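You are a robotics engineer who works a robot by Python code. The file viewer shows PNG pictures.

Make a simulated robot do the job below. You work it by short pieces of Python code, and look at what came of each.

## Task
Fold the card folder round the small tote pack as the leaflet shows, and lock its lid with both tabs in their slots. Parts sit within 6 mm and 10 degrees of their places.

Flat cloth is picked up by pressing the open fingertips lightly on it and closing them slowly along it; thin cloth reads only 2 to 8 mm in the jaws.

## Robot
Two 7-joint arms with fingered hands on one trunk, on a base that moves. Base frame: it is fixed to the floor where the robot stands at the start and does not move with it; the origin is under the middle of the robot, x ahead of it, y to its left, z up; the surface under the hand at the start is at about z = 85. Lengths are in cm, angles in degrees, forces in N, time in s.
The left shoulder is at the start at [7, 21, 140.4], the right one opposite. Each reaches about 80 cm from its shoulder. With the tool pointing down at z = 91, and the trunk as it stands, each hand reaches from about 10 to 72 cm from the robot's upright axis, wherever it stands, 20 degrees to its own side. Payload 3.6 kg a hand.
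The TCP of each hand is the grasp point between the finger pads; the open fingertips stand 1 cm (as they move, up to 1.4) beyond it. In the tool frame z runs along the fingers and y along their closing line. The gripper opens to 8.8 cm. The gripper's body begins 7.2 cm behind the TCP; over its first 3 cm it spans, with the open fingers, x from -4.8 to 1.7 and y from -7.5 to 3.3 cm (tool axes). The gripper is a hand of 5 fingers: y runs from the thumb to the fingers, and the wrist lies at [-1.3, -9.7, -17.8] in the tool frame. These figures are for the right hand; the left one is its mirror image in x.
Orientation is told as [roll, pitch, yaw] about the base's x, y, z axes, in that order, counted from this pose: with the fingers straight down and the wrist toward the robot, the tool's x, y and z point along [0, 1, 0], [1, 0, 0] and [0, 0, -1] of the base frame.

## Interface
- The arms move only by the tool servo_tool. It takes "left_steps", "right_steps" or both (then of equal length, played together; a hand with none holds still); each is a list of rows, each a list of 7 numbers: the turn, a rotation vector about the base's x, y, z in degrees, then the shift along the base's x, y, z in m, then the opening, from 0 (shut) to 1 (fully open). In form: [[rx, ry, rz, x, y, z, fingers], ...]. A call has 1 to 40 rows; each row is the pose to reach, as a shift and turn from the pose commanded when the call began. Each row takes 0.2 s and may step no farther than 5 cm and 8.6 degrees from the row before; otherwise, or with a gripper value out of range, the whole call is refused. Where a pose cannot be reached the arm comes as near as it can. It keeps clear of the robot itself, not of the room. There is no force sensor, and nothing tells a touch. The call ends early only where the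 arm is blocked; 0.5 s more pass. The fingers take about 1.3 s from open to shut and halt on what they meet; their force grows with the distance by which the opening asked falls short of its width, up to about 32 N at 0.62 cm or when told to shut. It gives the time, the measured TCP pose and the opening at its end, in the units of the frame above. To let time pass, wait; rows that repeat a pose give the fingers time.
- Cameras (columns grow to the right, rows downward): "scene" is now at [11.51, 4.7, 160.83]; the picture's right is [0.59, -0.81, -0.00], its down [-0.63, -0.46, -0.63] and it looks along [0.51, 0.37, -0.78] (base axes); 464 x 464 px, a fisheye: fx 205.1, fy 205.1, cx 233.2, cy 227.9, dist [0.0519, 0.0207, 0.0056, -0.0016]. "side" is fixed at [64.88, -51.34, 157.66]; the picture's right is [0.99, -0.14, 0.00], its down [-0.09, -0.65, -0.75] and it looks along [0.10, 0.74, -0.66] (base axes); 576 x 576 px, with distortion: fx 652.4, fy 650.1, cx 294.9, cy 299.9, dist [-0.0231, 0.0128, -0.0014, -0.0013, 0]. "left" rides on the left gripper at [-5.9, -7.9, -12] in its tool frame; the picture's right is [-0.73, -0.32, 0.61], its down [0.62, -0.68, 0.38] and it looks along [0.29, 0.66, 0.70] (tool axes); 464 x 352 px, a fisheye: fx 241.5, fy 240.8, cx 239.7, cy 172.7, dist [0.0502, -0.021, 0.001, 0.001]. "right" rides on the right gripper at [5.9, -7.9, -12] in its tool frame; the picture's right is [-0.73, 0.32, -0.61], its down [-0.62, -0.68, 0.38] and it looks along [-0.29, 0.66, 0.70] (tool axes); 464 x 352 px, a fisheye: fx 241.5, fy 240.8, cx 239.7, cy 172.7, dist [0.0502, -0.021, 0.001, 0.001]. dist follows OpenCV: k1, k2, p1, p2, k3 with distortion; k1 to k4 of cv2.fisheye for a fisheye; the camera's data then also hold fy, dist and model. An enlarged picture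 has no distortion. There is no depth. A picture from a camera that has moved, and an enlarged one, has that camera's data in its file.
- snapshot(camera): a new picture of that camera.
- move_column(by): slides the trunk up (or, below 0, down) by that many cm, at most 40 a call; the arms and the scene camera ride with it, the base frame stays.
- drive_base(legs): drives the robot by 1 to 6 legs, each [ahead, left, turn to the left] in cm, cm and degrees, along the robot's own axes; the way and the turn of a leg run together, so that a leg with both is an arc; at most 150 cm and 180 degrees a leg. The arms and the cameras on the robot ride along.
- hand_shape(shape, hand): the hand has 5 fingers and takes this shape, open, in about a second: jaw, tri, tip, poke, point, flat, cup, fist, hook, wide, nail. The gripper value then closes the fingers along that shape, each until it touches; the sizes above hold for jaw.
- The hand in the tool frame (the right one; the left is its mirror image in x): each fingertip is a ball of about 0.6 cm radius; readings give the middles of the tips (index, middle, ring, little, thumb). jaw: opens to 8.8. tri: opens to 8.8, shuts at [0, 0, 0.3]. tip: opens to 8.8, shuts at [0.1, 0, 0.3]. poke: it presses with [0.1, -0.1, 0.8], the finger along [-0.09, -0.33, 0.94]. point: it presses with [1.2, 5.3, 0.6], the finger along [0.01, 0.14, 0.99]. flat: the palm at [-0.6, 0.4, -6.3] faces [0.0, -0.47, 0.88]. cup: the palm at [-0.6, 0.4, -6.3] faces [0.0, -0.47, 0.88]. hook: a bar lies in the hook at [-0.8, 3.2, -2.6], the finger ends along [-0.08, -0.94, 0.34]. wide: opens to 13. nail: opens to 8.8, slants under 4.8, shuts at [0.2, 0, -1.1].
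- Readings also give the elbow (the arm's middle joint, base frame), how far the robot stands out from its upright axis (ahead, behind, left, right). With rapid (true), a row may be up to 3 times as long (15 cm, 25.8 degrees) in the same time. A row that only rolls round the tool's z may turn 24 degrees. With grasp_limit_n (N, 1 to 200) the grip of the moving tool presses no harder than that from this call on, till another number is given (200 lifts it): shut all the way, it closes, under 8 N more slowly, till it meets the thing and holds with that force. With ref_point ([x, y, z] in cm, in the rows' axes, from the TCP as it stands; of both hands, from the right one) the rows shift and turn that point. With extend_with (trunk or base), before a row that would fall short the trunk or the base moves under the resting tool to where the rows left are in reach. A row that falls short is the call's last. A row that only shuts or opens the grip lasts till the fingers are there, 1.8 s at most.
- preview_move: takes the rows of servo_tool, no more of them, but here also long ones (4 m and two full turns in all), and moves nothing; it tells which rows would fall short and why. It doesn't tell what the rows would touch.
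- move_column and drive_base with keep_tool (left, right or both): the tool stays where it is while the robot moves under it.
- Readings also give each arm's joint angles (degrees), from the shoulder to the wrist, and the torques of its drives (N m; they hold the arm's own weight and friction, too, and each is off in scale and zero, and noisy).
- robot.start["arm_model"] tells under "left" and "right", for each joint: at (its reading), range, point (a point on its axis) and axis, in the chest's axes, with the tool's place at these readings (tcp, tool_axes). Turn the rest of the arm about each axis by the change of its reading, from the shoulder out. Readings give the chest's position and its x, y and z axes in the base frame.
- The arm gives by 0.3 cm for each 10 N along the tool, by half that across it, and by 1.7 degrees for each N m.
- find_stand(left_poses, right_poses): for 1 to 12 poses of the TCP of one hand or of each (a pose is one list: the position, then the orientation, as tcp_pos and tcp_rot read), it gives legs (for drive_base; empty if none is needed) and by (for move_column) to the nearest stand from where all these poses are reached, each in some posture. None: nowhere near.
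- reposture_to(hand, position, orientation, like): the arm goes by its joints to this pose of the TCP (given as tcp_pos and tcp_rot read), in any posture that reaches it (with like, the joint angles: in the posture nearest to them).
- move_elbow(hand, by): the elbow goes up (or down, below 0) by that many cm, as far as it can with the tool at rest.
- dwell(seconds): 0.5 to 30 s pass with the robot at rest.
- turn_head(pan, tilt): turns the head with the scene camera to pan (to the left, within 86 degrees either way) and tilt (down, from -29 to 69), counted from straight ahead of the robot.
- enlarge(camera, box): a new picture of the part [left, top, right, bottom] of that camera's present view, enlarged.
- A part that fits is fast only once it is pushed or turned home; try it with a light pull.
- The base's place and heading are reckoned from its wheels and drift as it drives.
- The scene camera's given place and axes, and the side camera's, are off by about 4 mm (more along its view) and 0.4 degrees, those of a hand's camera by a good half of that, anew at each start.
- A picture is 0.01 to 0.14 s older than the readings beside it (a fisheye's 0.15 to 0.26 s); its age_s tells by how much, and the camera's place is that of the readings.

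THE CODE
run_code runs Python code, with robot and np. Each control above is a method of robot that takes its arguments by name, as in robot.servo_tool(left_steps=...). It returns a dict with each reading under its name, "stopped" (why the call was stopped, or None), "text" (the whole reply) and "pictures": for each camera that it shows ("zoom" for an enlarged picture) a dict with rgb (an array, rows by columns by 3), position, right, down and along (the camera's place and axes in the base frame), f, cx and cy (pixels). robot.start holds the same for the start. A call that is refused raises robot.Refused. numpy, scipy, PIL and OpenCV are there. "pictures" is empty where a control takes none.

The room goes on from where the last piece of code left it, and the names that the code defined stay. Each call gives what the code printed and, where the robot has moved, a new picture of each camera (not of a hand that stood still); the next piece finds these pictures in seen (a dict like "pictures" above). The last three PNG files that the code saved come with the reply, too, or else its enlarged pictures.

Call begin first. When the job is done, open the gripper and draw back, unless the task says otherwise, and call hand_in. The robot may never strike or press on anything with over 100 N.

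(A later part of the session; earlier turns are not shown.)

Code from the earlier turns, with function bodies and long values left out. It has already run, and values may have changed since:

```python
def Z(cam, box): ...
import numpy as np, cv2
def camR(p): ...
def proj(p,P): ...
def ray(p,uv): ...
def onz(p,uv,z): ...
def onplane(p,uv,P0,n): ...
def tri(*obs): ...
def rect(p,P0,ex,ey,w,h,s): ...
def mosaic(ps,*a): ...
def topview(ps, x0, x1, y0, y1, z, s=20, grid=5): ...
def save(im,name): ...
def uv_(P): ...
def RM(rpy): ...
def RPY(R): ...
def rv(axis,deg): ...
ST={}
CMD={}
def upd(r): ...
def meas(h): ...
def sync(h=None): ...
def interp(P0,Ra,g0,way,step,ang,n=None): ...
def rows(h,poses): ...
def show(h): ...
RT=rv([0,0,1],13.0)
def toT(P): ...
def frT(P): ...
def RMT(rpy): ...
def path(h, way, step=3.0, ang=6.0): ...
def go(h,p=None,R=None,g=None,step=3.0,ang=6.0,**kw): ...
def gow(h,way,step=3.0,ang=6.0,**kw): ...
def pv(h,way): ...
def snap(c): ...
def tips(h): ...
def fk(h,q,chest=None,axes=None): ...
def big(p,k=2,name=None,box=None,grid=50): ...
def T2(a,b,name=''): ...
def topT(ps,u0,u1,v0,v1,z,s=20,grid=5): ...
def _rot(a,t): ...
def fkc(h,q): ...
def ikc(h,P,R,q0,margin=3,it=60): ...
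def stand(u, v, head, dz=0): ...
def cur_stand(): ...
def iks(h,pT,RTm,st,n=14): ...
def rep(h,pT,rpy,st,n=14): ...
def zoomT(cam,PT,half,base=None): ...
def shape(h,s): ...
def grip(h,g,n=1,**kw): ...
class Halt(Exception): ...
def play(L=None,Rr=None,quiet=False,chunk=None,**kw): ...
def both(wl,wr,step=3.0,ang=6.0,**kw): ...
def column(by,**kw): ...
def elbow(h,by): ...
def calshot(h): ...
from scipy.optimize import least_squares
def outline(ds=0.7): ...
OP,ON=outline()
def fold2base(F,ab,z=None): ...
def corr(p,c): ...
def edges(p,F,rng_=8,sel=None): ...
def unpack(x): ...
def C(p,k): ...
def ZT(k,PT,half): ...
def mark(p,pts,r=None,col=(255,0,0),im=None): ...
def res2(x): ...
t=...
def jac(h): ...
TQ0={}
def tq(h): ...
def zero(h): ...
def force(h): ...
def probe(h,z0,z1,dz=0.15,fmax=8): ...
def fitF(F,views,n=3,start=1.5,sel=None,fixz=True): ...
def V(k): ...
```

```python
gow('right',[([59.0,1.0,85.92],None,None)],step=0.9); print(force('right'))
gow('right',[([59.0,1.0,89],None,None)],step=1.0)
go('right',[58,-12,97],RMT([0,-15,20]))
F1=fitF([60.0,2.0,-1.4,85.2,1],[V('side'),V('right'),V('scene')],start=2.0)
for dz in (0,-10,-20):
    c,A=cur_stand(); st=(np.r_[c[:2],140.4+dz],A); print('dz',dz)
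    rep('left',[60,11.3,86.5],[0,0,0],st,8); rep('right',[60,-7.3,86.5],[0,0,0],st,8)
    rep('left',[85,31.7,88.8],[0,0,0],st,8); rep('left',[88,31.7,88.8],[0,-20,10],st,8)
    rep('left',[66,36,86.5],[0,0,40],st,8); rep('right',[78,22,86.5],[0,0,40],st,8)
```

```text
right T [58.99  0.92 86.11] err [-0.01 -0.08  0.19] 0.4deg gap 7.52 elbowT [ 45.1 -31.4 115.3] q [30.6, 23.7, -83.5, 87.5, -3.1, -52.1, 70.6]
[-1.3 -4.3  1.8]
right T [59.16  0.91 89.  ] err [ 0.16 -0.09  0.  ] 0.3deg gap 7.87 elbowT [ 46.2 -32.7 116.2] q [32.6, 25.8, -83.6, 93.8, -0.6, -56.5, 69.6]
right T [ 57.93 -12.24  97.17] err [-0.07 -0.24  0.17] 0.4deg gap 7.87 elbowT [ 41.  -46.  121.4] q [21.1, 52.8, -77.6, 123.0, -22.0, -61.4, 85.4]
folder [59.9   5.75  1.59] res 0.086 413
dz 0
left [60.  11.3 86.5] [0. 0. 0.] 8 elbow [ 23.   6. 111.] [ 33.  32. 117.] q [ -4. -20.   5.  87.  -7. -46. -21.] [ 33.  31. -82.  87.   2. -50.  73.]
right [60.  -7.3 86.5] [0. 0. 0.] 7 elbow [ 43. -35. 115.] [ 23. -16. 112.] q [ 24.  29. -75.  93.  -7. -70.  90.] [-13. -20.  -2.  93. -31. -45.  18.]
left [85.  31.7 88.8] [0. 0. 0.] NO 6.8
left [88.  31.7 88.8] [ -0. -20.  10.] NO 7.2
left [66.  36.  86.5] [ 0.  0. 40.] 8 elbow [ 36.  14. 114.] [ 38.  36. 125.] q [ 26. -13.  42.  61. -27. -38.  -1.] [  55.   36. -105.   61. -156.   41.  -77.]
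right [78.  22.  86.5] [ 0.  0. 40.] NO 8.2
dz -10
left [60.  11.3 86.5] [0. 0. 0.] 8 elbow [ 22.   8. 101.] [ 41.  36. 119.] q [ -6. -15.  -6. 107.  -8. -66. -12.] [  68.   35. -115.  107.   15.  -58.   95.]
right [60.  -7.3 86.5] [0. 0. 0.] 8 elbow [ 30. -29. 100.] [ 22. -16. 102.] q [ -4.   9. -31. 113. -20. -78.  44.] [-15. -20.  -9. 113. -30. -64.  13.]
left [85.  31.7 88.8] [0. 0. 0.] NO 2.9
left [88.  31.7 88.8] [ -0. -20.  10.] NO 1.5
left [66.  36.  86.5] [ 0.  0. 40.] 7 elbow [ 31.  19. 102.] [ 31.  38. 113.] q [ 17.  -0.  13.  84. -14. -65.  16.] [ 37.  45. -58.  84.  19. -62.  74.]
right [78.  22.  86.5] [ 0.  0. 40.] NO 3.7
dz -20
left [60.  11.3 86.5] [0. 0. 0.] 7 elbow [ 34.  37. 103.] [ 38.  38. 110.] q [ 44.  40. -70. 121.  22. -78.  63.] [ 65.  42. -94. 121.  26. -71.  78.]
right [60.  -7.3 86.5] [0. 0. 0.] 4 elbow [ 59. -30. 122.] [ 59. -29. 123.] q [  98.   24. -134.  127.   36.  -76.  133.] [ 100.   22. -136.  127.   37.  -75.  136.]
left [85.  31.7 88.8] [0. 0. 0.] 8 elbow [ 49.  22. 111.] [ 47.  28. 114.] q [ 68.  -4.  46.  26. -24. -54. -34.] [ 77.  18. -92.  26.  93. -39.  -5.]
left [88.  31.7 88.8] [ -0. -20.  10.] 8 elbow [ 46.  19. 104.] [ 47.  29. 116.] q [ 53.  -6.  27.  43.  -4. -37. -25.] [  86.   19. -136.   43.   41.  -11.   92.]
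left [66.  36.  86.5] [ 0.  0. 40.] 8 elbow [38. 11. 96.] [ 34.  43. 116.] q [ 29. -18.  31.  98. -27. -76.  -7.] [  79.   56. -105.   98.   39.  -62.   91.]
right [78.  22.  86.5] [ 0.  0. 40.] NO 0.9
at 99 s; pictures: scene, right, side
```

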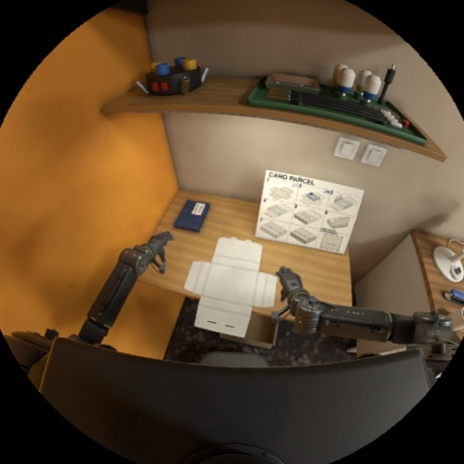

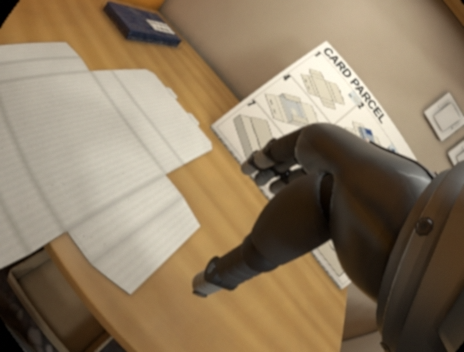

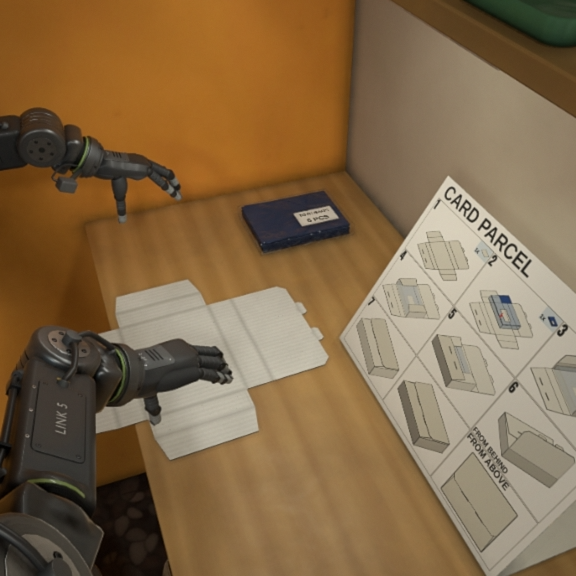

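```python
s1=V('scene'); zs=[ZT('scene',P,42) for P in ([48,5,85],[72,5,85],[60,-6,85],[60,16,85],[88,32,86])]
F1=fitF(F1,[V('side'),V('right'),V('left')]+zs,start=1.5)
save(topT([s1]+zs,38,104,-20,50,85.2,s=16),'a.png')
```

```text
folder [59.86  5.58  1.54] res 0.040 630
at 99 s; pictures: a.png
```

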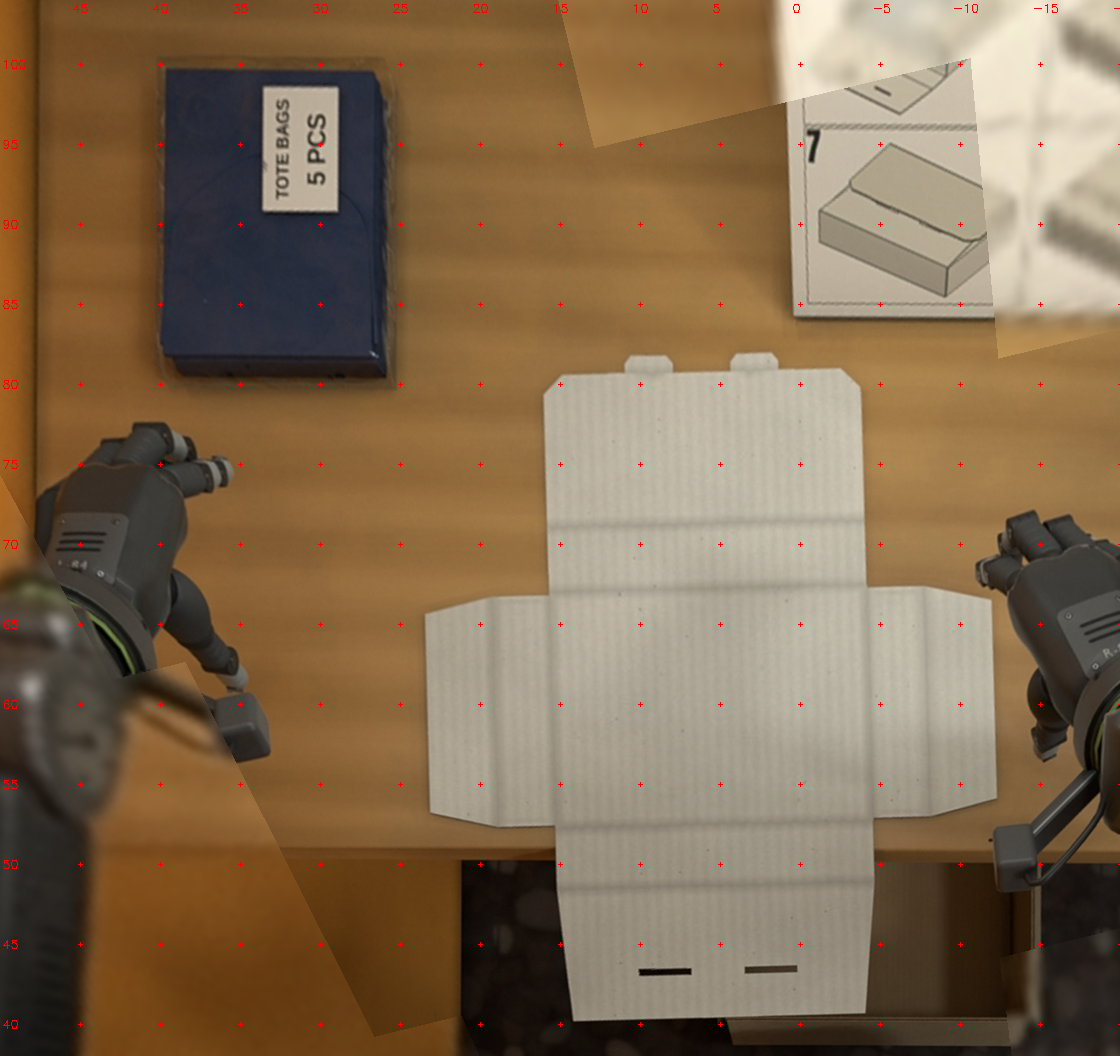

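```python
both([([70,28,101],RMT([0,-15,10]),None)],[([68,-22,101],RMT([0,-35,10]),None)])
column(-10,keep_tool='both'); sync()
column(-10,keep_tool='both'); sync()
shape('left','flat'); print(ST['left_fingertips'])
def tipgo(h,i,PT,R,tl=None):
    # TCP position (table frame) that puts fingertip i (or tool point tl) at PT with orientation R
    t=np.array(ST[h+'_fingertips'])[i] if tl is None else np.array(tl,float)
    return np.array(PT,float)-toT(R@t)
R=RMT([0,-12,10]); p=tipgo('left',1,[89,31.5,92],R); print(p)
go('left',p,R); print(tips('left').round(1))
```

```text
left T [ 70.18  28.04 100.93] err [ 0.18  0.04 -0.07] 0.4deg gap 8.82 elbowT [ 26.9  26.2 112.2] q [12.2, 17.8, -12.2, 93.9, 8.2, -51.1, 14.3]
right T [ 68.13 -22.12 101.03] err [ 0.13 -0.12  0.03] 0.1deg gap 7.87 elbowT [ 39.3 -49.5 125.1] q [17.1, 62.3, -68.8, 114.2, -45.5, -55.1, 110.0]
chest [18.61, -1.86, 130.54] None
left T [ 70.09  28.06 100.98] err [ 0.09  0.06 -0.02] 0.4deg gap 8.82 elbowT [ 29.4  28.4 103.8] q [17.9, 20.5, -10.8, 106.6, 12.2, -68.6, 14.9]
right T [ 68.05 -21.98 101.  ] err [0.05 0.02 0.  ] 0.3deg gap 7.87 elbowT [ 40.  -52.1 120.4] q [24.8, 72.7, -67.0, 131.7, -29.6, -59.8, 99.9]
chest [18.58, -1.87, 120.62] None
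left T [ 70.13  28.   101.02] err [ 0.04 -0.06  0.04] 0.3deg gap 8.82 elbowT [32.6 35.  99.8] q [32.6, 33.1, -20.1, 113.0, 22.8, -81.3, 27.4]
right T [ 68.19 -22.04 101.09] err [ 0.14 -0.06  0.09] 0.1deg gap 7.87 elbowT [ 40.1 -53.4 115.5] q [35.0, 80.9, -60.0, 144.0, -8.5, -63.2, 90.1]
[[-0.98, 7.72, -1.49], [0.93, 8.47, -1.21], [2.73, 7.89, -1.64], [4.5, 6.15, -2.69], [-4.03, 4.32, -3.82]]
[81.25020021 29.18915445 89.05542938]
left T [81.45 29.   89.05] err [ 0.2  -0.19 -0.01] 0.2deg gap 0.01 elbowT [ 39.1  31.3 101.7] q [43.9, 23.8, -34.0, 71.5, 21.7, -54.2, 23.8]
[[88.9 29.4 92.6]
 [89.5 31.3 92.5]
 [88.4 33.  92.7]
 [86.2 34.5 93.4]
 [85.7 26.4 93.9]]
at 109 s; pictures: scene, right, left, side
```

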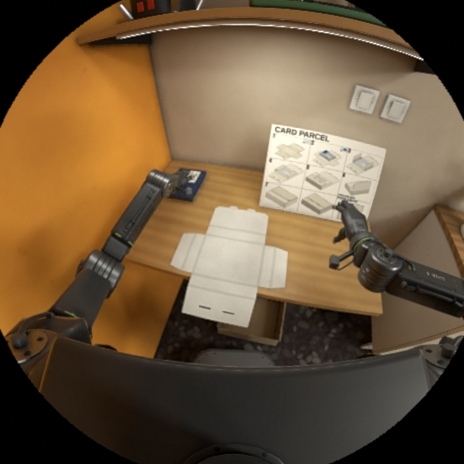

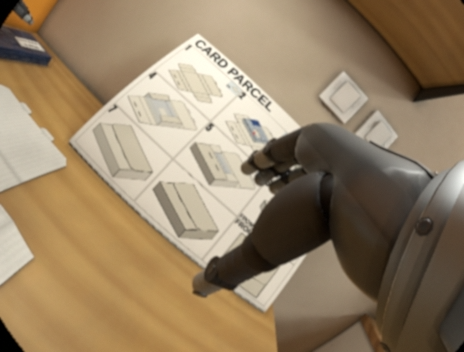

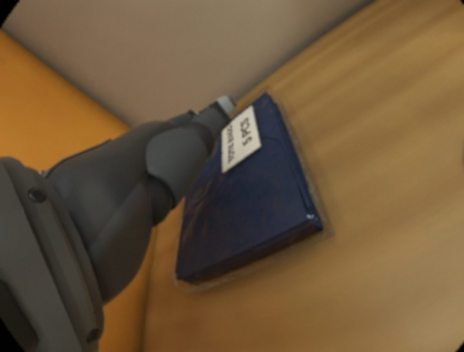

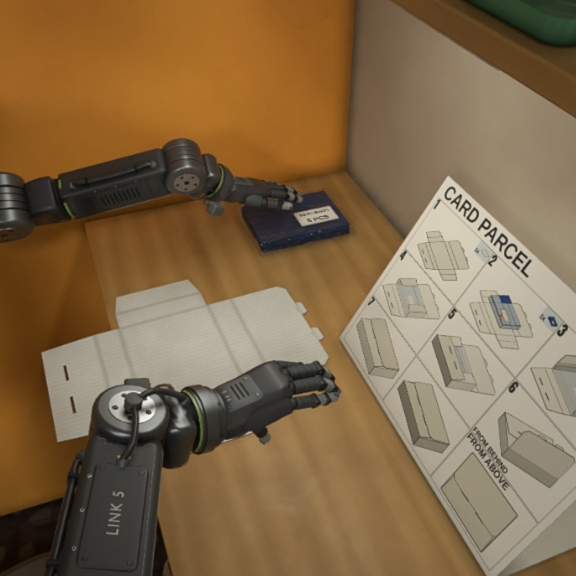

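```python
go('left',[81.25,29.5,86.6],step=1)
probe('left',85.7,84.0,dz=0.2,fmax=5)
```

```text
left T [81.4  29.32 86.2 ] err [ 0.15 -0.18 -0.4 ] 0.3deg gap 0.01 elbowT [ 38.9  30.3 100.4] q [42.5, 22.9, -34.2, 67.8, 20.9, -49.6, 23.4]
85.50 meas 85.26 tips z [88.86 88.73 88.89 89.59 90.1 ] F [-2.9 -0.   2. ]
85.30 meas 85.14 tips z [88.74 88.61 88.77 89.47 89.98] F [-0.5 -0.2  0.2]
85.10 meas 84.89 tips z [88.49 88.36 88.52 89.22 89.73] F [-1.   0.2  0.4]
84.90 meas 84.86 tips z [88.46 88.36 88.49 89.19 89.7 ] F [-1.6  0.   0.4]
84.70 meas 84.63 tips z [88.26 88.25 88.3  89.   89.48] F [-4.  -1.   0.5]
84.50 meas 84.45 tips z [88.25 88.21 88.14 88.83 89.31] F [-6.2 -1.  -0.5]
84.30 meas 84.46 tips z [88.35 88.27 88.39 88.86 89.34] F [-7.8 -1.6 -1. ]
84.10 meas 84.28 tips z [88.23 88.15 88.26 88.72 89.19] F [-10.3  -1.1  -2.9]
at 116 s; pictures: scene, left, side
```

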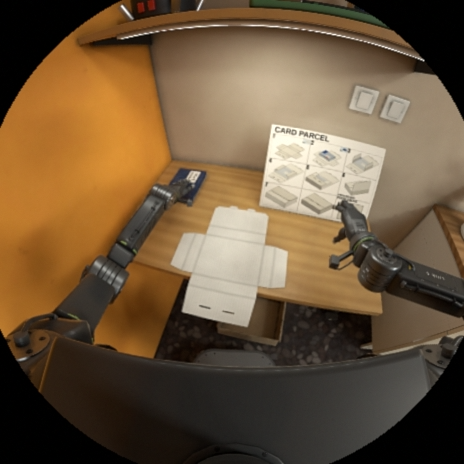

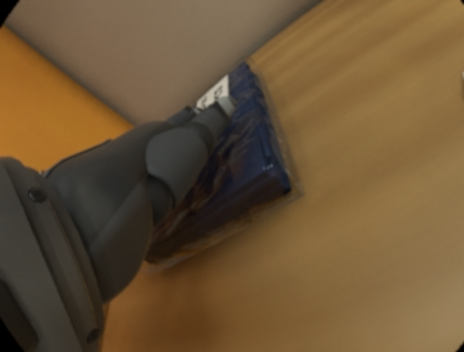

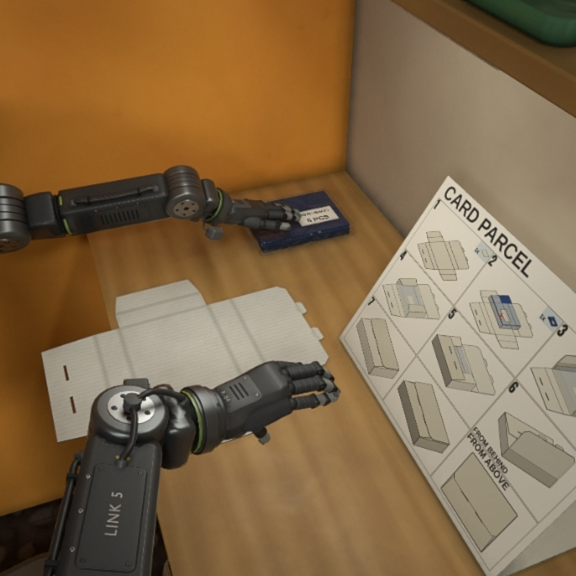

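```python
def force(h,tl=None):
    p,r,Ps,Xs=fkc(h,ST[h+'_joint angles']); A=RT.T@np.array(ST['chest axes']).T
    if tl is not None: p=p+r@(np.array(ST[h+'_fingertips'])[tl] if np.ndim(tl)==0 else np.array(tl))
    J=A@np.cross(Xs,p-Ps).T/100
    w=np.array([1,1,2,2,4,4,4.]); return np.linalg.lstsq(J.T*w[:,None],(tq(h)-TQ0[h])*w,rcond=None)[0].round(1)
print(force('left',1))
go('left',[77.25,29.3,84.1],step=0.7); print(force('left',1),tips('left').round(2))
z=ZT('side',[84,31,87],80); save(z['rgb'],'a.png')
```

```text
[-6.1 -0.5 -5. ]
left T [77.51 29.31 84.29] err [0.26 0.01 0.19] 1.7deg gap 8.03 elbowT [34.8 32.  98.4] q [33.6, 27.1, -32.4, 78.7, 17.6, -49.5, 27.1]
[-12.1   0.4  -5.5] [[84.83 29.56 88.22]
 [85.53 31.47 88.11]
 [84.39 33.3  88.17]
 [82.16 34.79 88.78]
 [81.65 26.64 89.22]]
at 118 s; pictures: scene, left, side, a.png
```

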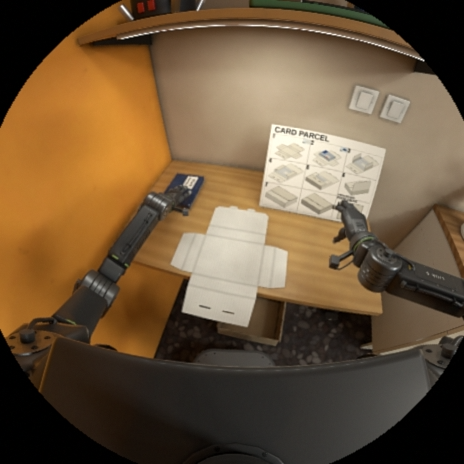

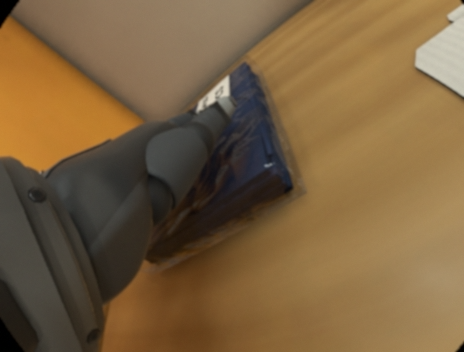

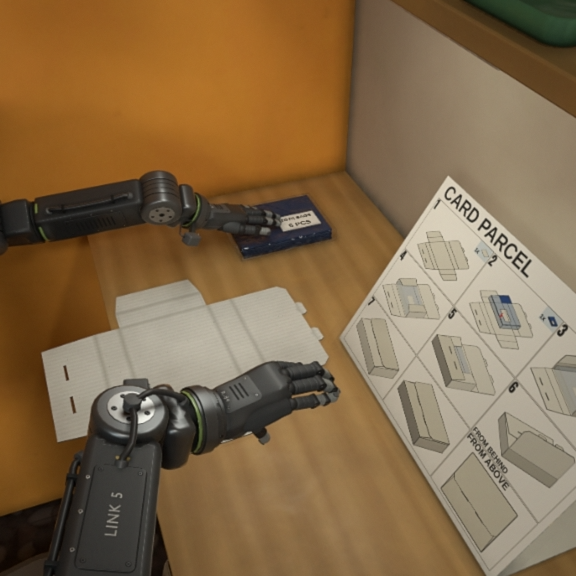

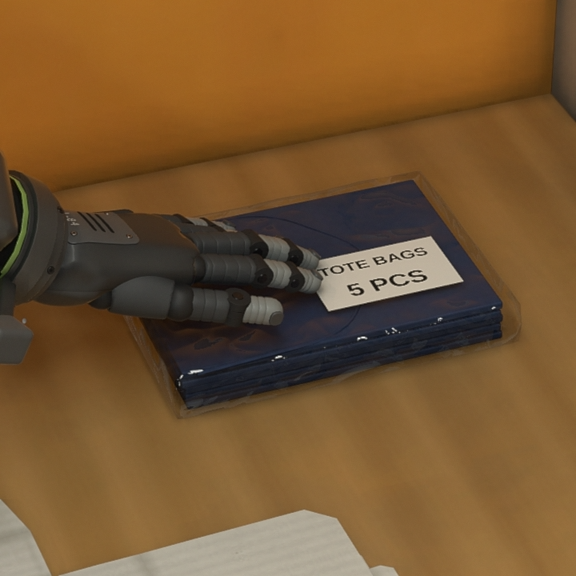

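```python
def pivot(h,i,PT,R,tl=None):
    return tipgo(h,i,PT,R,tl)
tl=np.array([0.93,8.47,-1.21])
P,Rc=CMD['left']; t0=toT(P+Rc@tl); print(t0)
way=[]
for s in np.linspace(0,1,6)[1:]:
    R=rv([0,0,1],-15*s)@Rc; way.append((tipgo('left',0,t0+np.array([-7,-2,0.05])*s,R,tl),R,None))
gow('left',way,step=0.8,ang=2); print(force('left',1),tips('left').round(2))
z=ZT('side',[78,29,87],80); save(topT([z],62,95,15,45,87.8,s=24),'a.png')
```

```text
[84.99979979 31.61084555 87.04457062]
left T [70.17 29.48 84.33] err [0.25 0.1  0.18] 1.5deg gap 0.04 elbowT [ 27.6  37.4 100. ] q [24.9, 42.8, -34.1, 93.9, 37.1, -43.2, 15.1]
[-21.3   3.8  -2. ] [[77.46 27.84 88.15]
 [78.56 29.61 88.13]
 [77.87 31.55 88.17]
 [76.11 33.57 88.78]
 [73.48 25.84 89.26]]
at 120 s; pictures: scene, left, side, a.png
```

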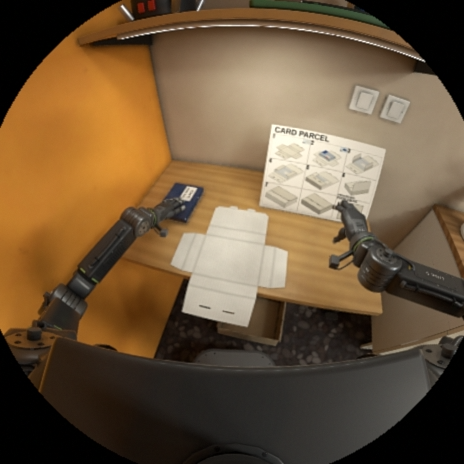

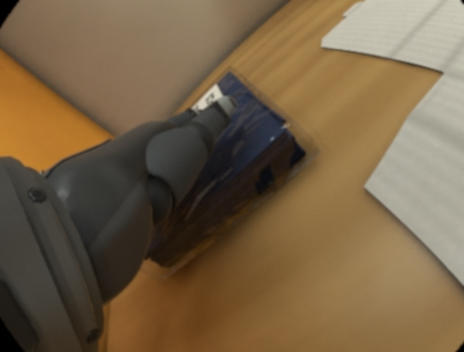

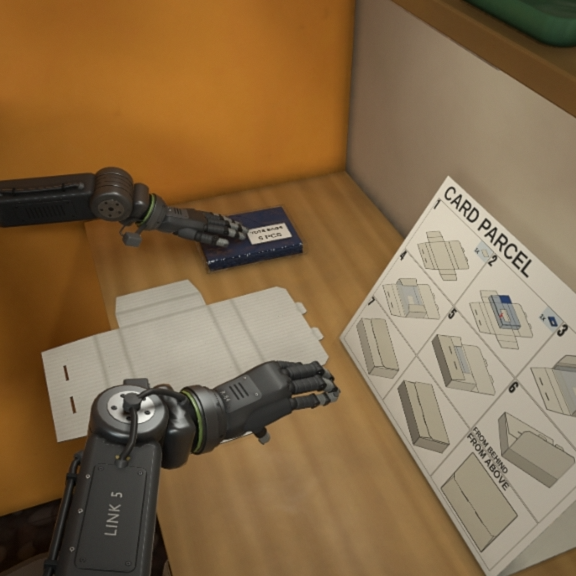

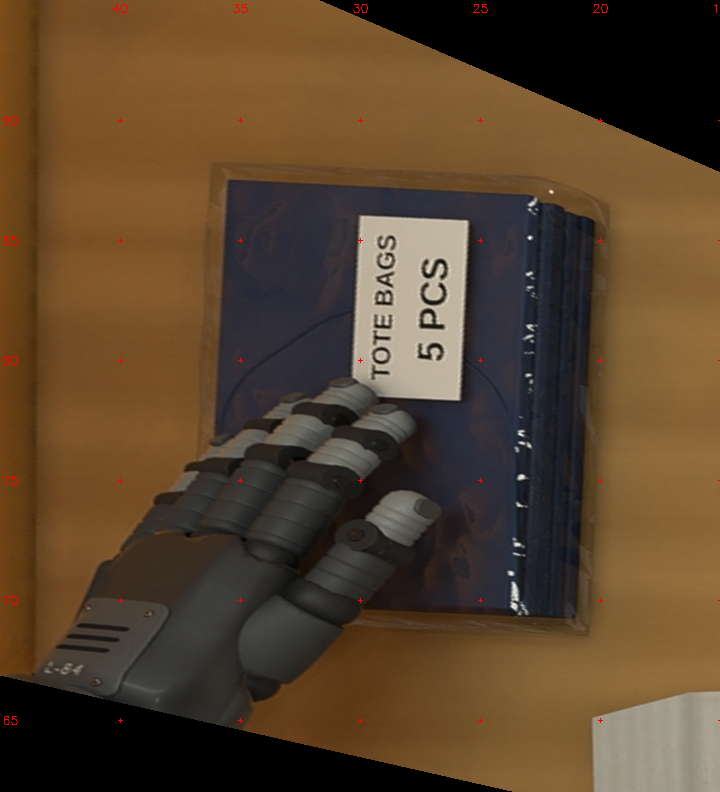

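```python
p=toT(CMD['left'][0]); go('left',p+[0,0,3],step=1); go('left',[64,27,94],RMT([0,-5,10]))
shape('left','point'); print(ST['left_fingertips'])
def packfit(c,z=88.02,cams=('side','scene'),sv=None):
    out=[];ims=[]
    for k in cams:
        zz=ZT(k,[c[0],c[1],87],85 if k=='side' else 48); s=30
        im=topT([zz],c[0]-13,c[0]+13,c[1]-13,c[1]+13,z,s=s,grid=0); g=im.astype(int)
        m=(g[...,1]>110)&(g[...,2]>0.62*g[...,0])
        m=cv2.morphologyEx(m.astype(np.uint8),cv2.MORPH_OPEN,np.ones((3,3)))
        cs,_=cv2.findContours(m,cv2.RETR_EXTERNAL,cv2.CHAIN_APPROX_NONE); best=None
        for q in cs:
            (x_,y_),(w,h),a=cv2.minAreaRect(q)
            if h>w: w,h,a=h,w,a+90
            e=abs(w/s-7.45)+abs(h/s-4.55)
            if best is None or e<best[0]: best=(e,x_,y_,w/s,h/s,a)
        e,x_,y_,w,h,a=best; L=np.array([c[0]+13-(y_+.5)/s,c[1]+13-(x_+.5)/s])
        d=np.array([-np.sin(np.radians(a)),-np.cos(np.radians(a))])  # long axis (u,v)
        psi=np.degrees(np.arctan2(d[0],-d[1])); psi=(psi+45)%180-45
        ex=np.array([np.sin(np.radians(psi)),-np.cos(np.radians(psi))]); ey=np.array([-ex[1],ex[0]])
        cen=L-LAB[0]*ex-LAB[1]*ey
        print(k,'label %.2fx%.2f'%(w,h),'centre',cen.round(2),'psi %.1f'%psi); out.append((e,np.r_[cen,psi]))
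        pts=[cen+i*8.7*ex+j*6.35*ey for i,j in((1,1),(1,-1),(-1,-1),(-1,1))]
        cv2.polylines(im,[np.array([[(c[1]+13-q[1])*s,(c[0]+13-q[0])*s] for q in pts]).astype(np.int32)],True,(255,0,0),1); ims.append(im)
    if sv: save(np.hstack(ims),sv)
    good=[o[1] for o in out if o[0]<0.5]
    return np.mean(good,0) if good else None
LAB=(3.53,-2.0)
PK=packfit([78,29],sv='a.png'); print(PK)
```

```text
left T [70.01 29.42 87.1 ] err [ 0.1   0.04 -0.05] 0.6deg gap 0.04 elbowT [ 28.3  38.6 100.9] q [27.1, 44.4, -33.5, 97.4, 39.2, -48.7, 15.9]
Traceback (most recent call last):
  File "code34", line 2, in <module>
    p=toT(CMD['left'][0]); go('left',p+[0,0,3],step=1); go('left',[64,27,94],RMT([0,-5,10]))
                           ~~^^^^^^^^^^^^^^^^^^^^^^^^^
Halt: elbow
at 122 s; pictures: scene, left, side
```

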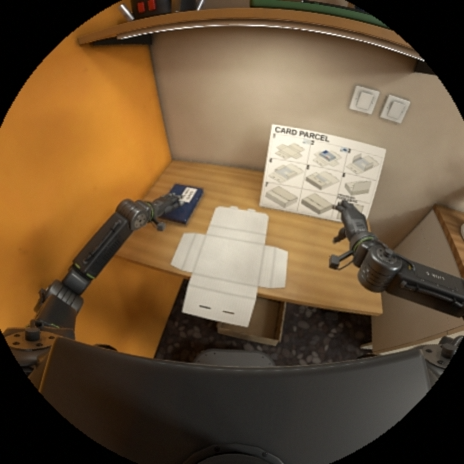

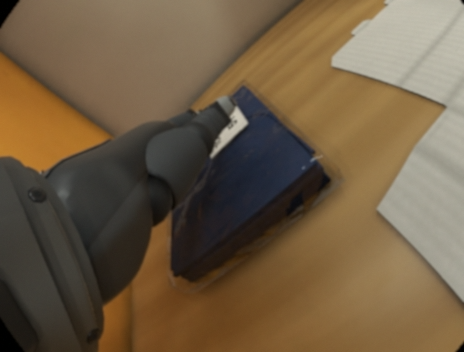

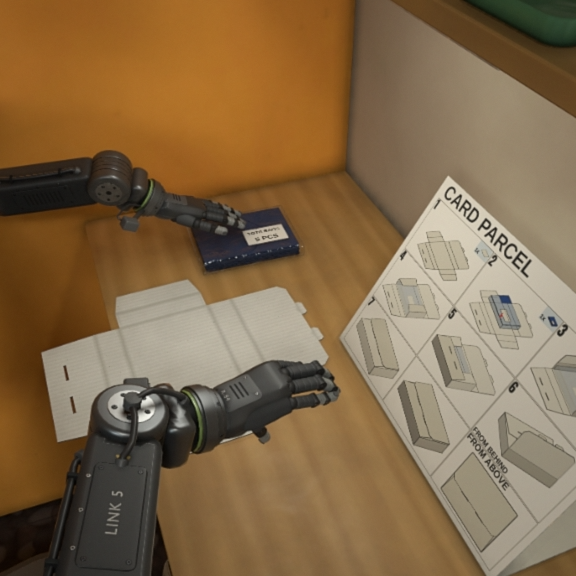

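```python
elbow('left',-3)
column(8); 
def tuck(lim=33):
    if toT(ST['left_elbow'])[1]>lim: elbow('left',-2.5)
tuck(31)
go('left',[66,26,96],RMT([0,-5,15])); tuck(31)
shape('left','point'); print(ST['left_fingertips'])
def packfit(c,z=88.02,cams=('side','scene'),sv=None):
    out=[];ims=[]
    for k in cams:
        zz=ZT(k,[c[0],c[1],87],85 if k=='side' else 48); s=30
        im=topT([zz],c[0]-13,c[0]+13,c[1]-13,c[1]+13,z,s=s,grid=0); g=im.astype(int)
        m=(g[...,1]>110)&(g[...,2]>0.62*g[...,0])
        m=cv2.morphologyEx(m.astype(np.uint8),cv2.MORPH_OPEN,np.ones((3,3)))
        cs,_=cv2.findContours(m,cv2.RETR_LIST,cv2.CHAIN_APPROX_NONE); best=None
        for q in cs:
            (x_,y_),(w,h),a=cv2.minAreaRect(q)
            if h>w: w,h,a=h,w,a+90
            e=abs(w/s-7.45)+abs(h/s-4.55)
            if best is None or e<best[0]: best=(e,x_,y_,w/s,h/s,a)
        e,x_,y_,w,h,a=best; L=np.array([c[0]+13-(y_+.5)/s,c[1]+13-(x_+.5)/s])
        d=np.array([-np.sin(np.radians(a)),-np.cos(np.radians(a))])  # long axis (u,v)
        psi=np.degrees(np.arctan2(d[0],-d[1])); psi=(psi+45)%180-45
        ex=np.array([np.sin(np.radians(psi)),-np.cos(np.radians(psi))]); ey=np.array([-ex[1],ex[0]])
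        cen=L-LAB[0]*ex-LAB[1]*ey
        print(k,'label %.2fx%.2f'%(w,h),'centre',cen.round(2),'psi %.1f'%psi); out.append((e,np.r_[cen,psi]))
        pts=[cen+i*8.7*ex+j*6.35*ey for i,j in((1,1),(1,-1),(-1,-1),(-1,1))]
        cv2.polylines(im,[np.array([[(c[1]+13-q[1])*s,(c[0]+13-q[0])*s] for q in pts]).astype(np.int32)],True,(255,0,0),1); ims.append(im)
    if sv: save(np.hstack(ims),sv)
    good=[o[1] for o in out if o[0]<0.5]
    return np.mean(good,0) if good else None
LAB=(3.53,-2.0)
PK=packfit([78,29],sv='a.png'); print(PK)
```

```text
left T [70.03 29.4  87.1 ] err [ 0.11  0.02 -0.05] 0.6deg gap 0.04 elbowT [27.9 36.5 98.9] q [22.9, 38.8, -24.9, 97.2, 38.0, -52.7, 9.1]
chest [18.53, -1.84, 128.2] None
left T [69.95 29.4  95.04] err [ 0.03  0.01 -0.11] 0.6deg gap 0.04 elbowT [ 28.1  36.4 106.5] q [22.6, 38.3, -23.9, 97.4, 37.9, -53.4, 8.4]
right T [ 68.08 -21.97 108.85] err [-0.11  0.08 -0.24] 0.1deg gap 7.87 elbowT [ 40.2 -53.2 123. ] q [35.7, 81.0, -60.4, 144.1, -8.1, -63.1, 90.0]
left T [69.89 29.45 95.2 ] err [-0.03  0.07  0.05] 0.7deg gap 0.04 elbowT [ 28.1  33.4 104.5] q [19.5, 31.2, -15.3, 97.2, 35.7, -57.9, 0.7]
left T [66.14 26.17 95.88] err [ 0.14  0.17 -0.12] 0.5deg gap 0.04 elbowT [ 28.3  29.6 102.1] q [16.2, 23.4, -16.0, 110.1, 11.6, -79.1, 25.4]
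[[-1.22, 5.63, -0.08], [0.8, -0.58, -4.28], [2.11, -0.9, -4.69], [3.22, -0.9, -5.11], [-1.5, 2.65, -2.3]]
side label 7.50x4.54 centre [77.97 29.7 ] psi 87.2
scene label 7.50x5.53 centre [77.95 30.26] psi 87.1
[77.97353797 29.70185994 87.2208333 ]
at 128 s; pictures: scene, right, left, side, a.png
```

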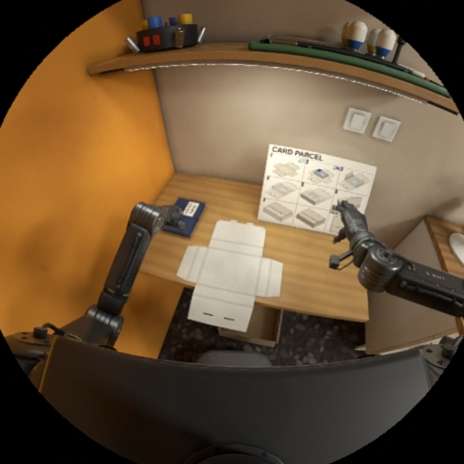

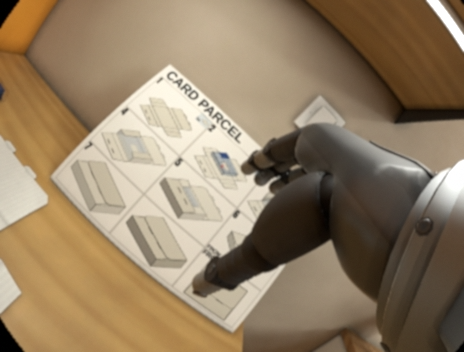

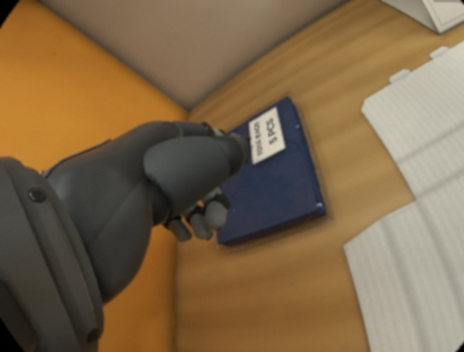

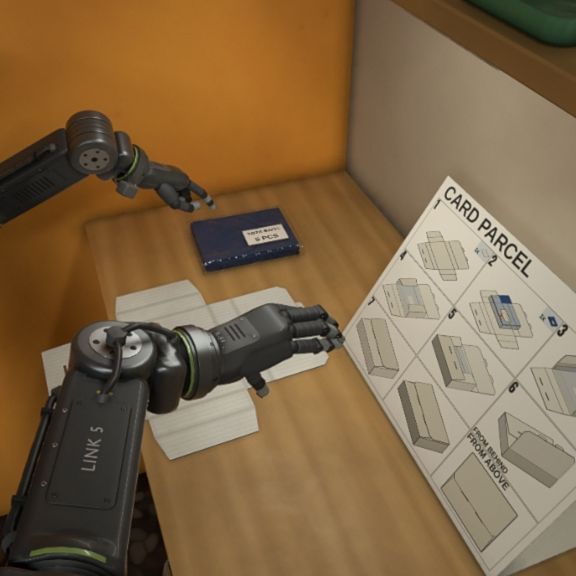

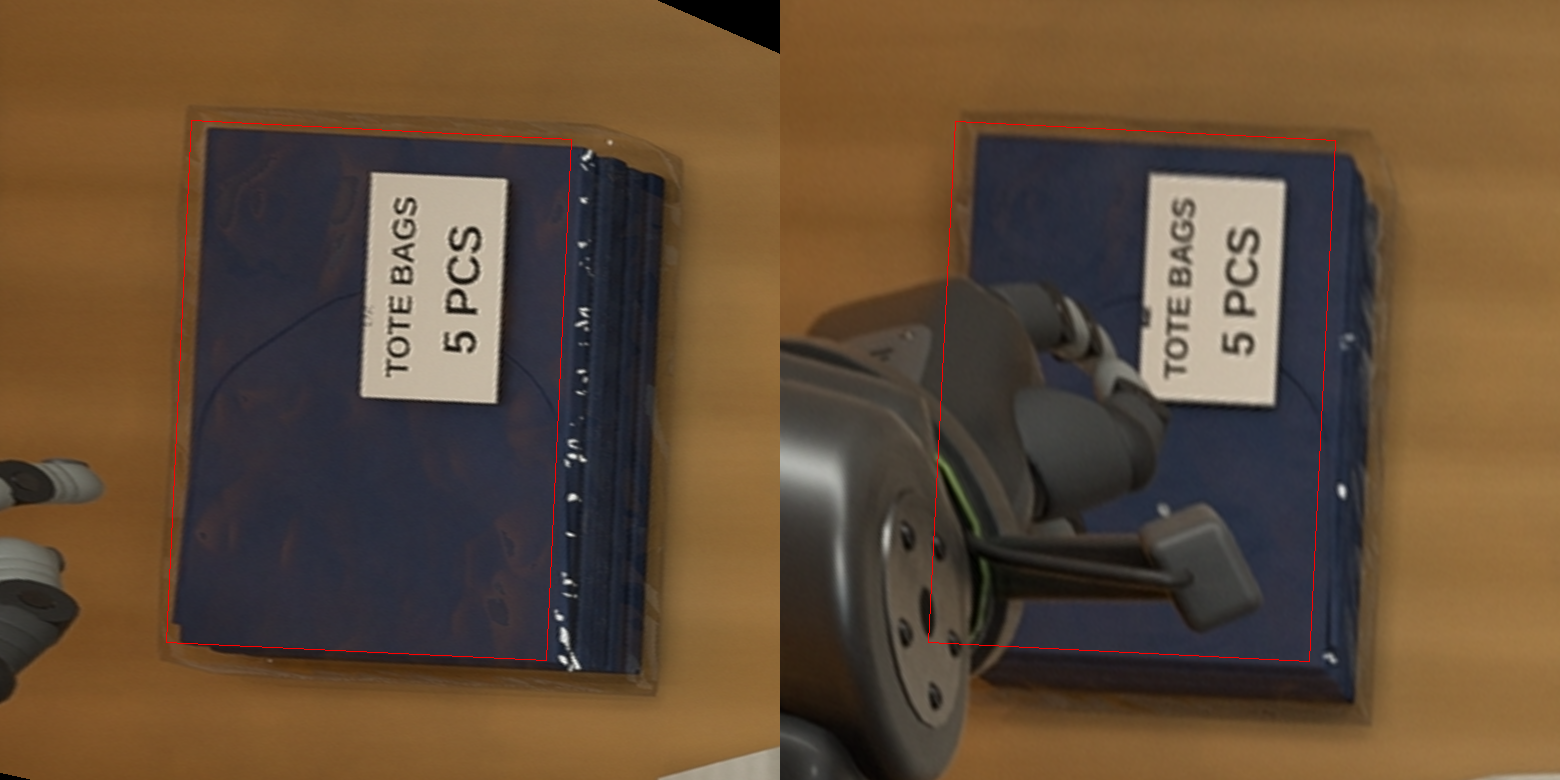

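```python
def tgo(h,i,pts,R=None,step=3.0,ang=6.0,tl=None,**kw):
    # move fingertip i through points (table frame); an entry may be (point,R)
    way=[]; R=CMD[h][1] if R is None else R
    for q in pts:
        if len(q)==2: q,R=q
        way.append((tipgo(h,i,q,R,tl),R,None))
    return gow(h,way,step,ang,**kw)
tgo('left',0,[[85.3,38.3,93],[85.3,38.3,88.5]],RMT([0,3,20]))
tgo('left',0,[[85.3,38.3,86.4]],step=1); print(tips('left').round(1))
tgo('left',0,[[85.0,34,86.4],[84.3,31,86.4]],step=0.7); print(tips('left').round(1))
PK=packfit([78,27],cams=('side',),sv='a.png')
```

```text
left T [79.52 37.35 88.43] err [-0.08 -0.17 -0.28] 0.2deg gap 0.04 elbowT [ 42.7  28.2 111.4] q [49.8, 15.1, -16.9, 39.0, 18.2, -52.9, 8.4]
left T [79.99 37.64 86.73] err [0.08 0.11 0.03] 0.2deg gap 0.04 elbowT [ 44.   27.4 112.6] q [53.5, 13.0, -17.0, 27.5, 18.6, -45.8, 5.8]
[[85.4 38.4 86.4]
 [79.4 38.2 91.5]
 [78.8 39.4 91.9]
 [78.5 40.4 92.3]
 [83.  37.2 88.9]]
left T [78.84 30.11 86.74] err [-0.06 -0.12  0.04] 0.2deg gap 0.04 elbowT [ 41.   25.2 108. ] q [42.3, 11.0, -19.3, 51.1, 10.6, -57.4, 19.0]
[[84.3 30.8 86.4]
 [78.3 30.7 91.5]
 [77.6 31.9 92. ]
 [77.3 32.9 92.3]
 [81.9 29.6 88.9]]
side label 7.50x4.55 centre [76.02 25.15] psi 72.7
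at 136 s; pictures: scene, left, side, a.png
```

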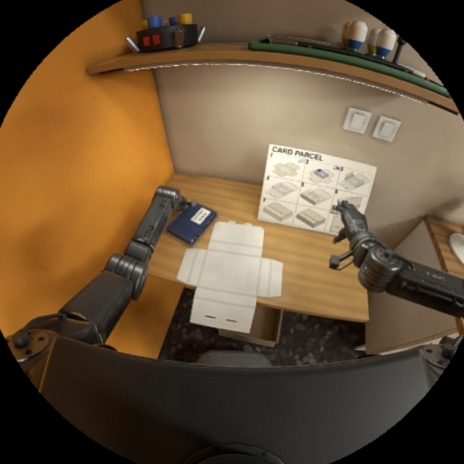

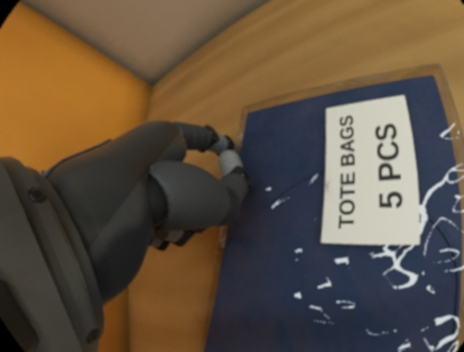

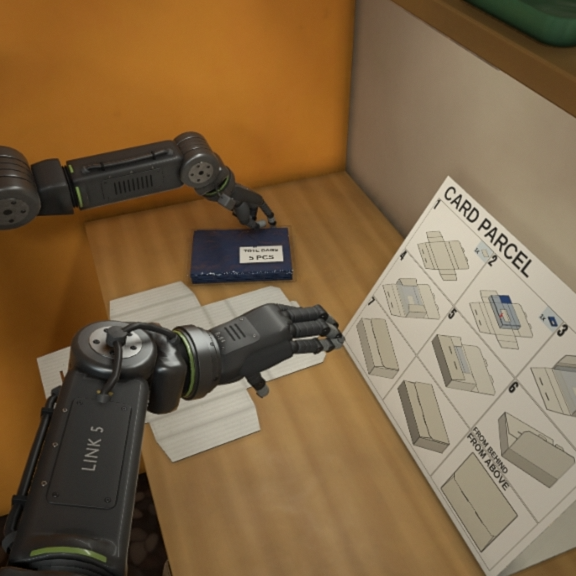

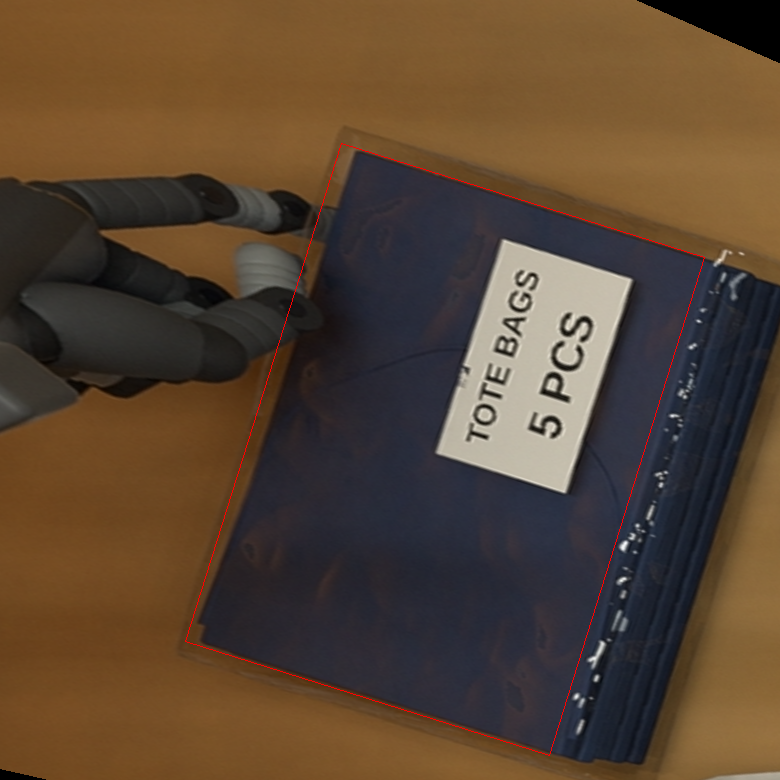

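```python
PK=np.array([76.02,25.15,72.7])
def pax(PK):
    ex=np.array([np.sin(np.radians(PK[2])),-np.cos(np.radians(PK[2]))]); return ex,np.array([-ex[1],ex[0]])
def r2(v,deg):
    c,s=np.cos(np.radians(deg)),np.sin(np.radians(deg)); return np.array([c*v[0]-s*v[1],s*v[0]+c*v[1]])
tgo('left',0,[[85,32.5,86.6],[84,32,92]],step=1.5)
ex,ey=pax(PK); c=PK[:2]
s0=c-7.3*ex-9.2*ey; s1=c-7.3*ex-7.4*ey; piv=c+9*ex+6.6*ey
tgo('left',0,[[*s0,92]],RMT([0,0,30])); tgo('left',0,[[*s0,86.5]],step=1.2)
pts=[[*s1,86.5]]+[[*(piv+r2(s1-piv,-a)),86.5] for a in range(3,22,3)]
tgo('left',0,pts,step=0.8)
PK=packfit([76,28],cams=('side',),sv='a.png'); t=tips('left')[0]; ex,ey=pax(PK); print((t[:2]-PK[:2])@ex,(t[:2]-PK[:2])@ey)
```

```text
left T [78.59 31.41 92.17] err [ 0.03  0.1  -0.13] 0.2deg gap 0.04 elbowT [ 40.5  26.7 108.1] q [42.7, 13.8, -17.9, 61.0, 12.5, -67.1, 17.9]
left T [61.06 16.93 92.11] err [-0.    0.02  0.09] 0.5deg gap 0.04 elbowT [ 39.6  38.2 120.5] q [72.9, 40.1, -106.5, 115.8, 28.0, -80.9, 108.7]
left T [60.97 16.92 86.58] err [-0.1   0.01  0.06] 0.6deg gap 0.04 elbowT [ 40.8  36.3 118.5] q [70.0, 36.2, -112.7, 108.0, 23.2, -74.8, 113.8]
left T [60.32 23.33 86.5 ] err [ 0.16 -0.14 -0.02] 0.4deg gap 8.05 elbowT [ 37.   40.  120.1] q [71.4, 46.1, -114.2, 109.2, 21.5, -67.5, 110.3]
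Traceback (most recent call last):
  File "code37", line 12, in <module>
    tgo('left',0,pts,step=0.8)
    ~~~^^^^^^^^^^^^^^^^^^^^^^^
  File "code36", line 8, in tgo
    return gow(h,way,step,ang,**kw)
Halt: elbow
at 145 s; pictures: scene, left, side
```

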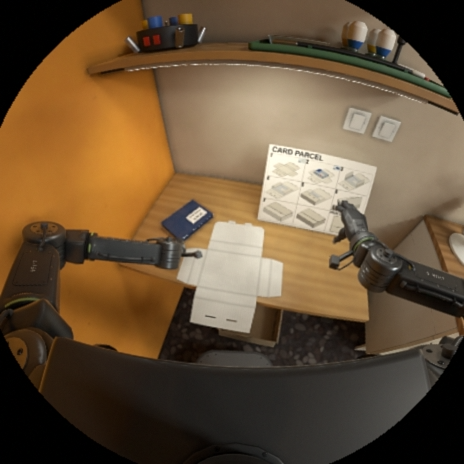

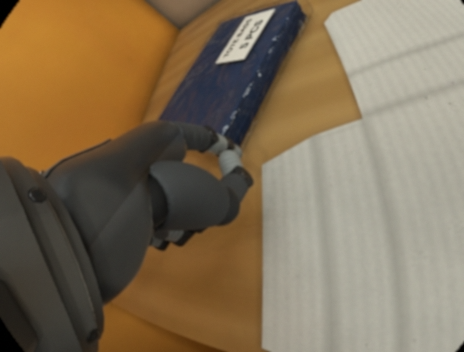

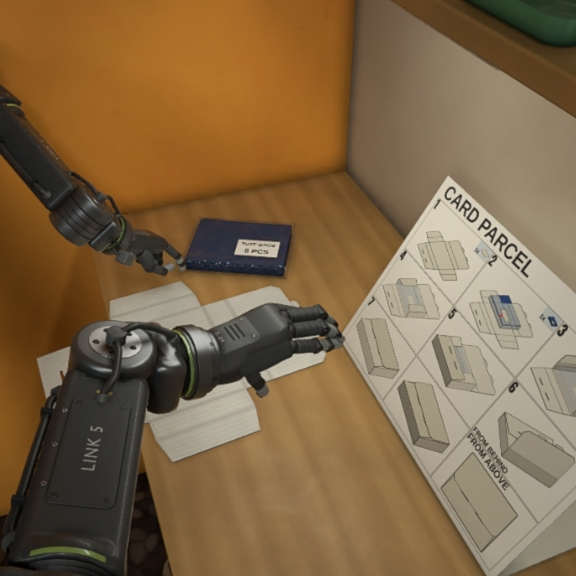

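```python
print(ST['left_joint torques'],ST['stands out'])
p=toT(CMD['left'][0])
gow('left',[(p+[0,-2,0.3],None,None),(p+[0,-8,4],None,None)],step=1.2); print(ST['left_joint torques'])
column(12); sync()
go('left',[62,15,92],RMT([0,0,20]))
elbow('left',-8); elbow('left',-4)
PK=packfit([76,28],sv='a.png')
```

```text
[7.65, 2.1, 3.61, 0.64, -0.61, -0.19, 0.0] [54.0, 26.7, 48.6, 57.6]
left T [60.36 15.49 90.63] err [0.2  0.02 0.11] 0.3deg gap 8.05 elbowT [ 41.8  36.8 121. ] q [76.3, 35.8, -114.1, 115.2, 28.2, -80.1, 116.1]
[8.29, 0.05, 3.84, 0.99, -0.48, -0.3, 0.0]
chest [18.55, -1.97, 140.51] None
left T [ 60.25  15.49 102.57] err [0.08 0.03 0.05] 0.4deg gap 8.05 elbowT [ 41.7  36.5 133.6] q [77.1, 35.5, -115.1, 115.0, 28.6, -79.7, 116.8]
right T [ 68.04 -21.96 120.87] err [-0.14  0.08 -0.22] 0.1deg gap 7.87 elbowT [ 40.  -53.2 135.2] q [35.1, 80.7, -60.4, 143.9, -8.8, -63.1, 90.2]
left T [61.82 14.76 92.12] err [-0.18 -0.24  0.12] 0.6deg gap 8.05 elbowT [ 42.6  33.4 128.1] q [68.0, 28.5, -121.4, 96.5, 17.0, -62.7, 115.1]
left T [61.86 14.87 91.94] err [-0.14 -0.13 -0.06] 0.6deg gap 8.05 elbowT [ 34.8  34.4 120.7] q [43.1, 34.0, -87.4, 96.1, 7.7, -67.5, 90.5]
left T [61.89 14.82 91.97] err [-0.11 -0.18 -0.03] 0.5deg gap 8.05 elbowT [ 31.6  32.7 117.4] q [30.6, 31.8, -70.4, 96.0, 2.8, -68.4, 78.4]
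side label 9.39x3.19 centre [87.   39.54] psi 16.5
scene label 7.53x4.57 centre [76.48 27.63] psi 61.8
at 153 s; pictures: scene, right, left, side, a.png
```

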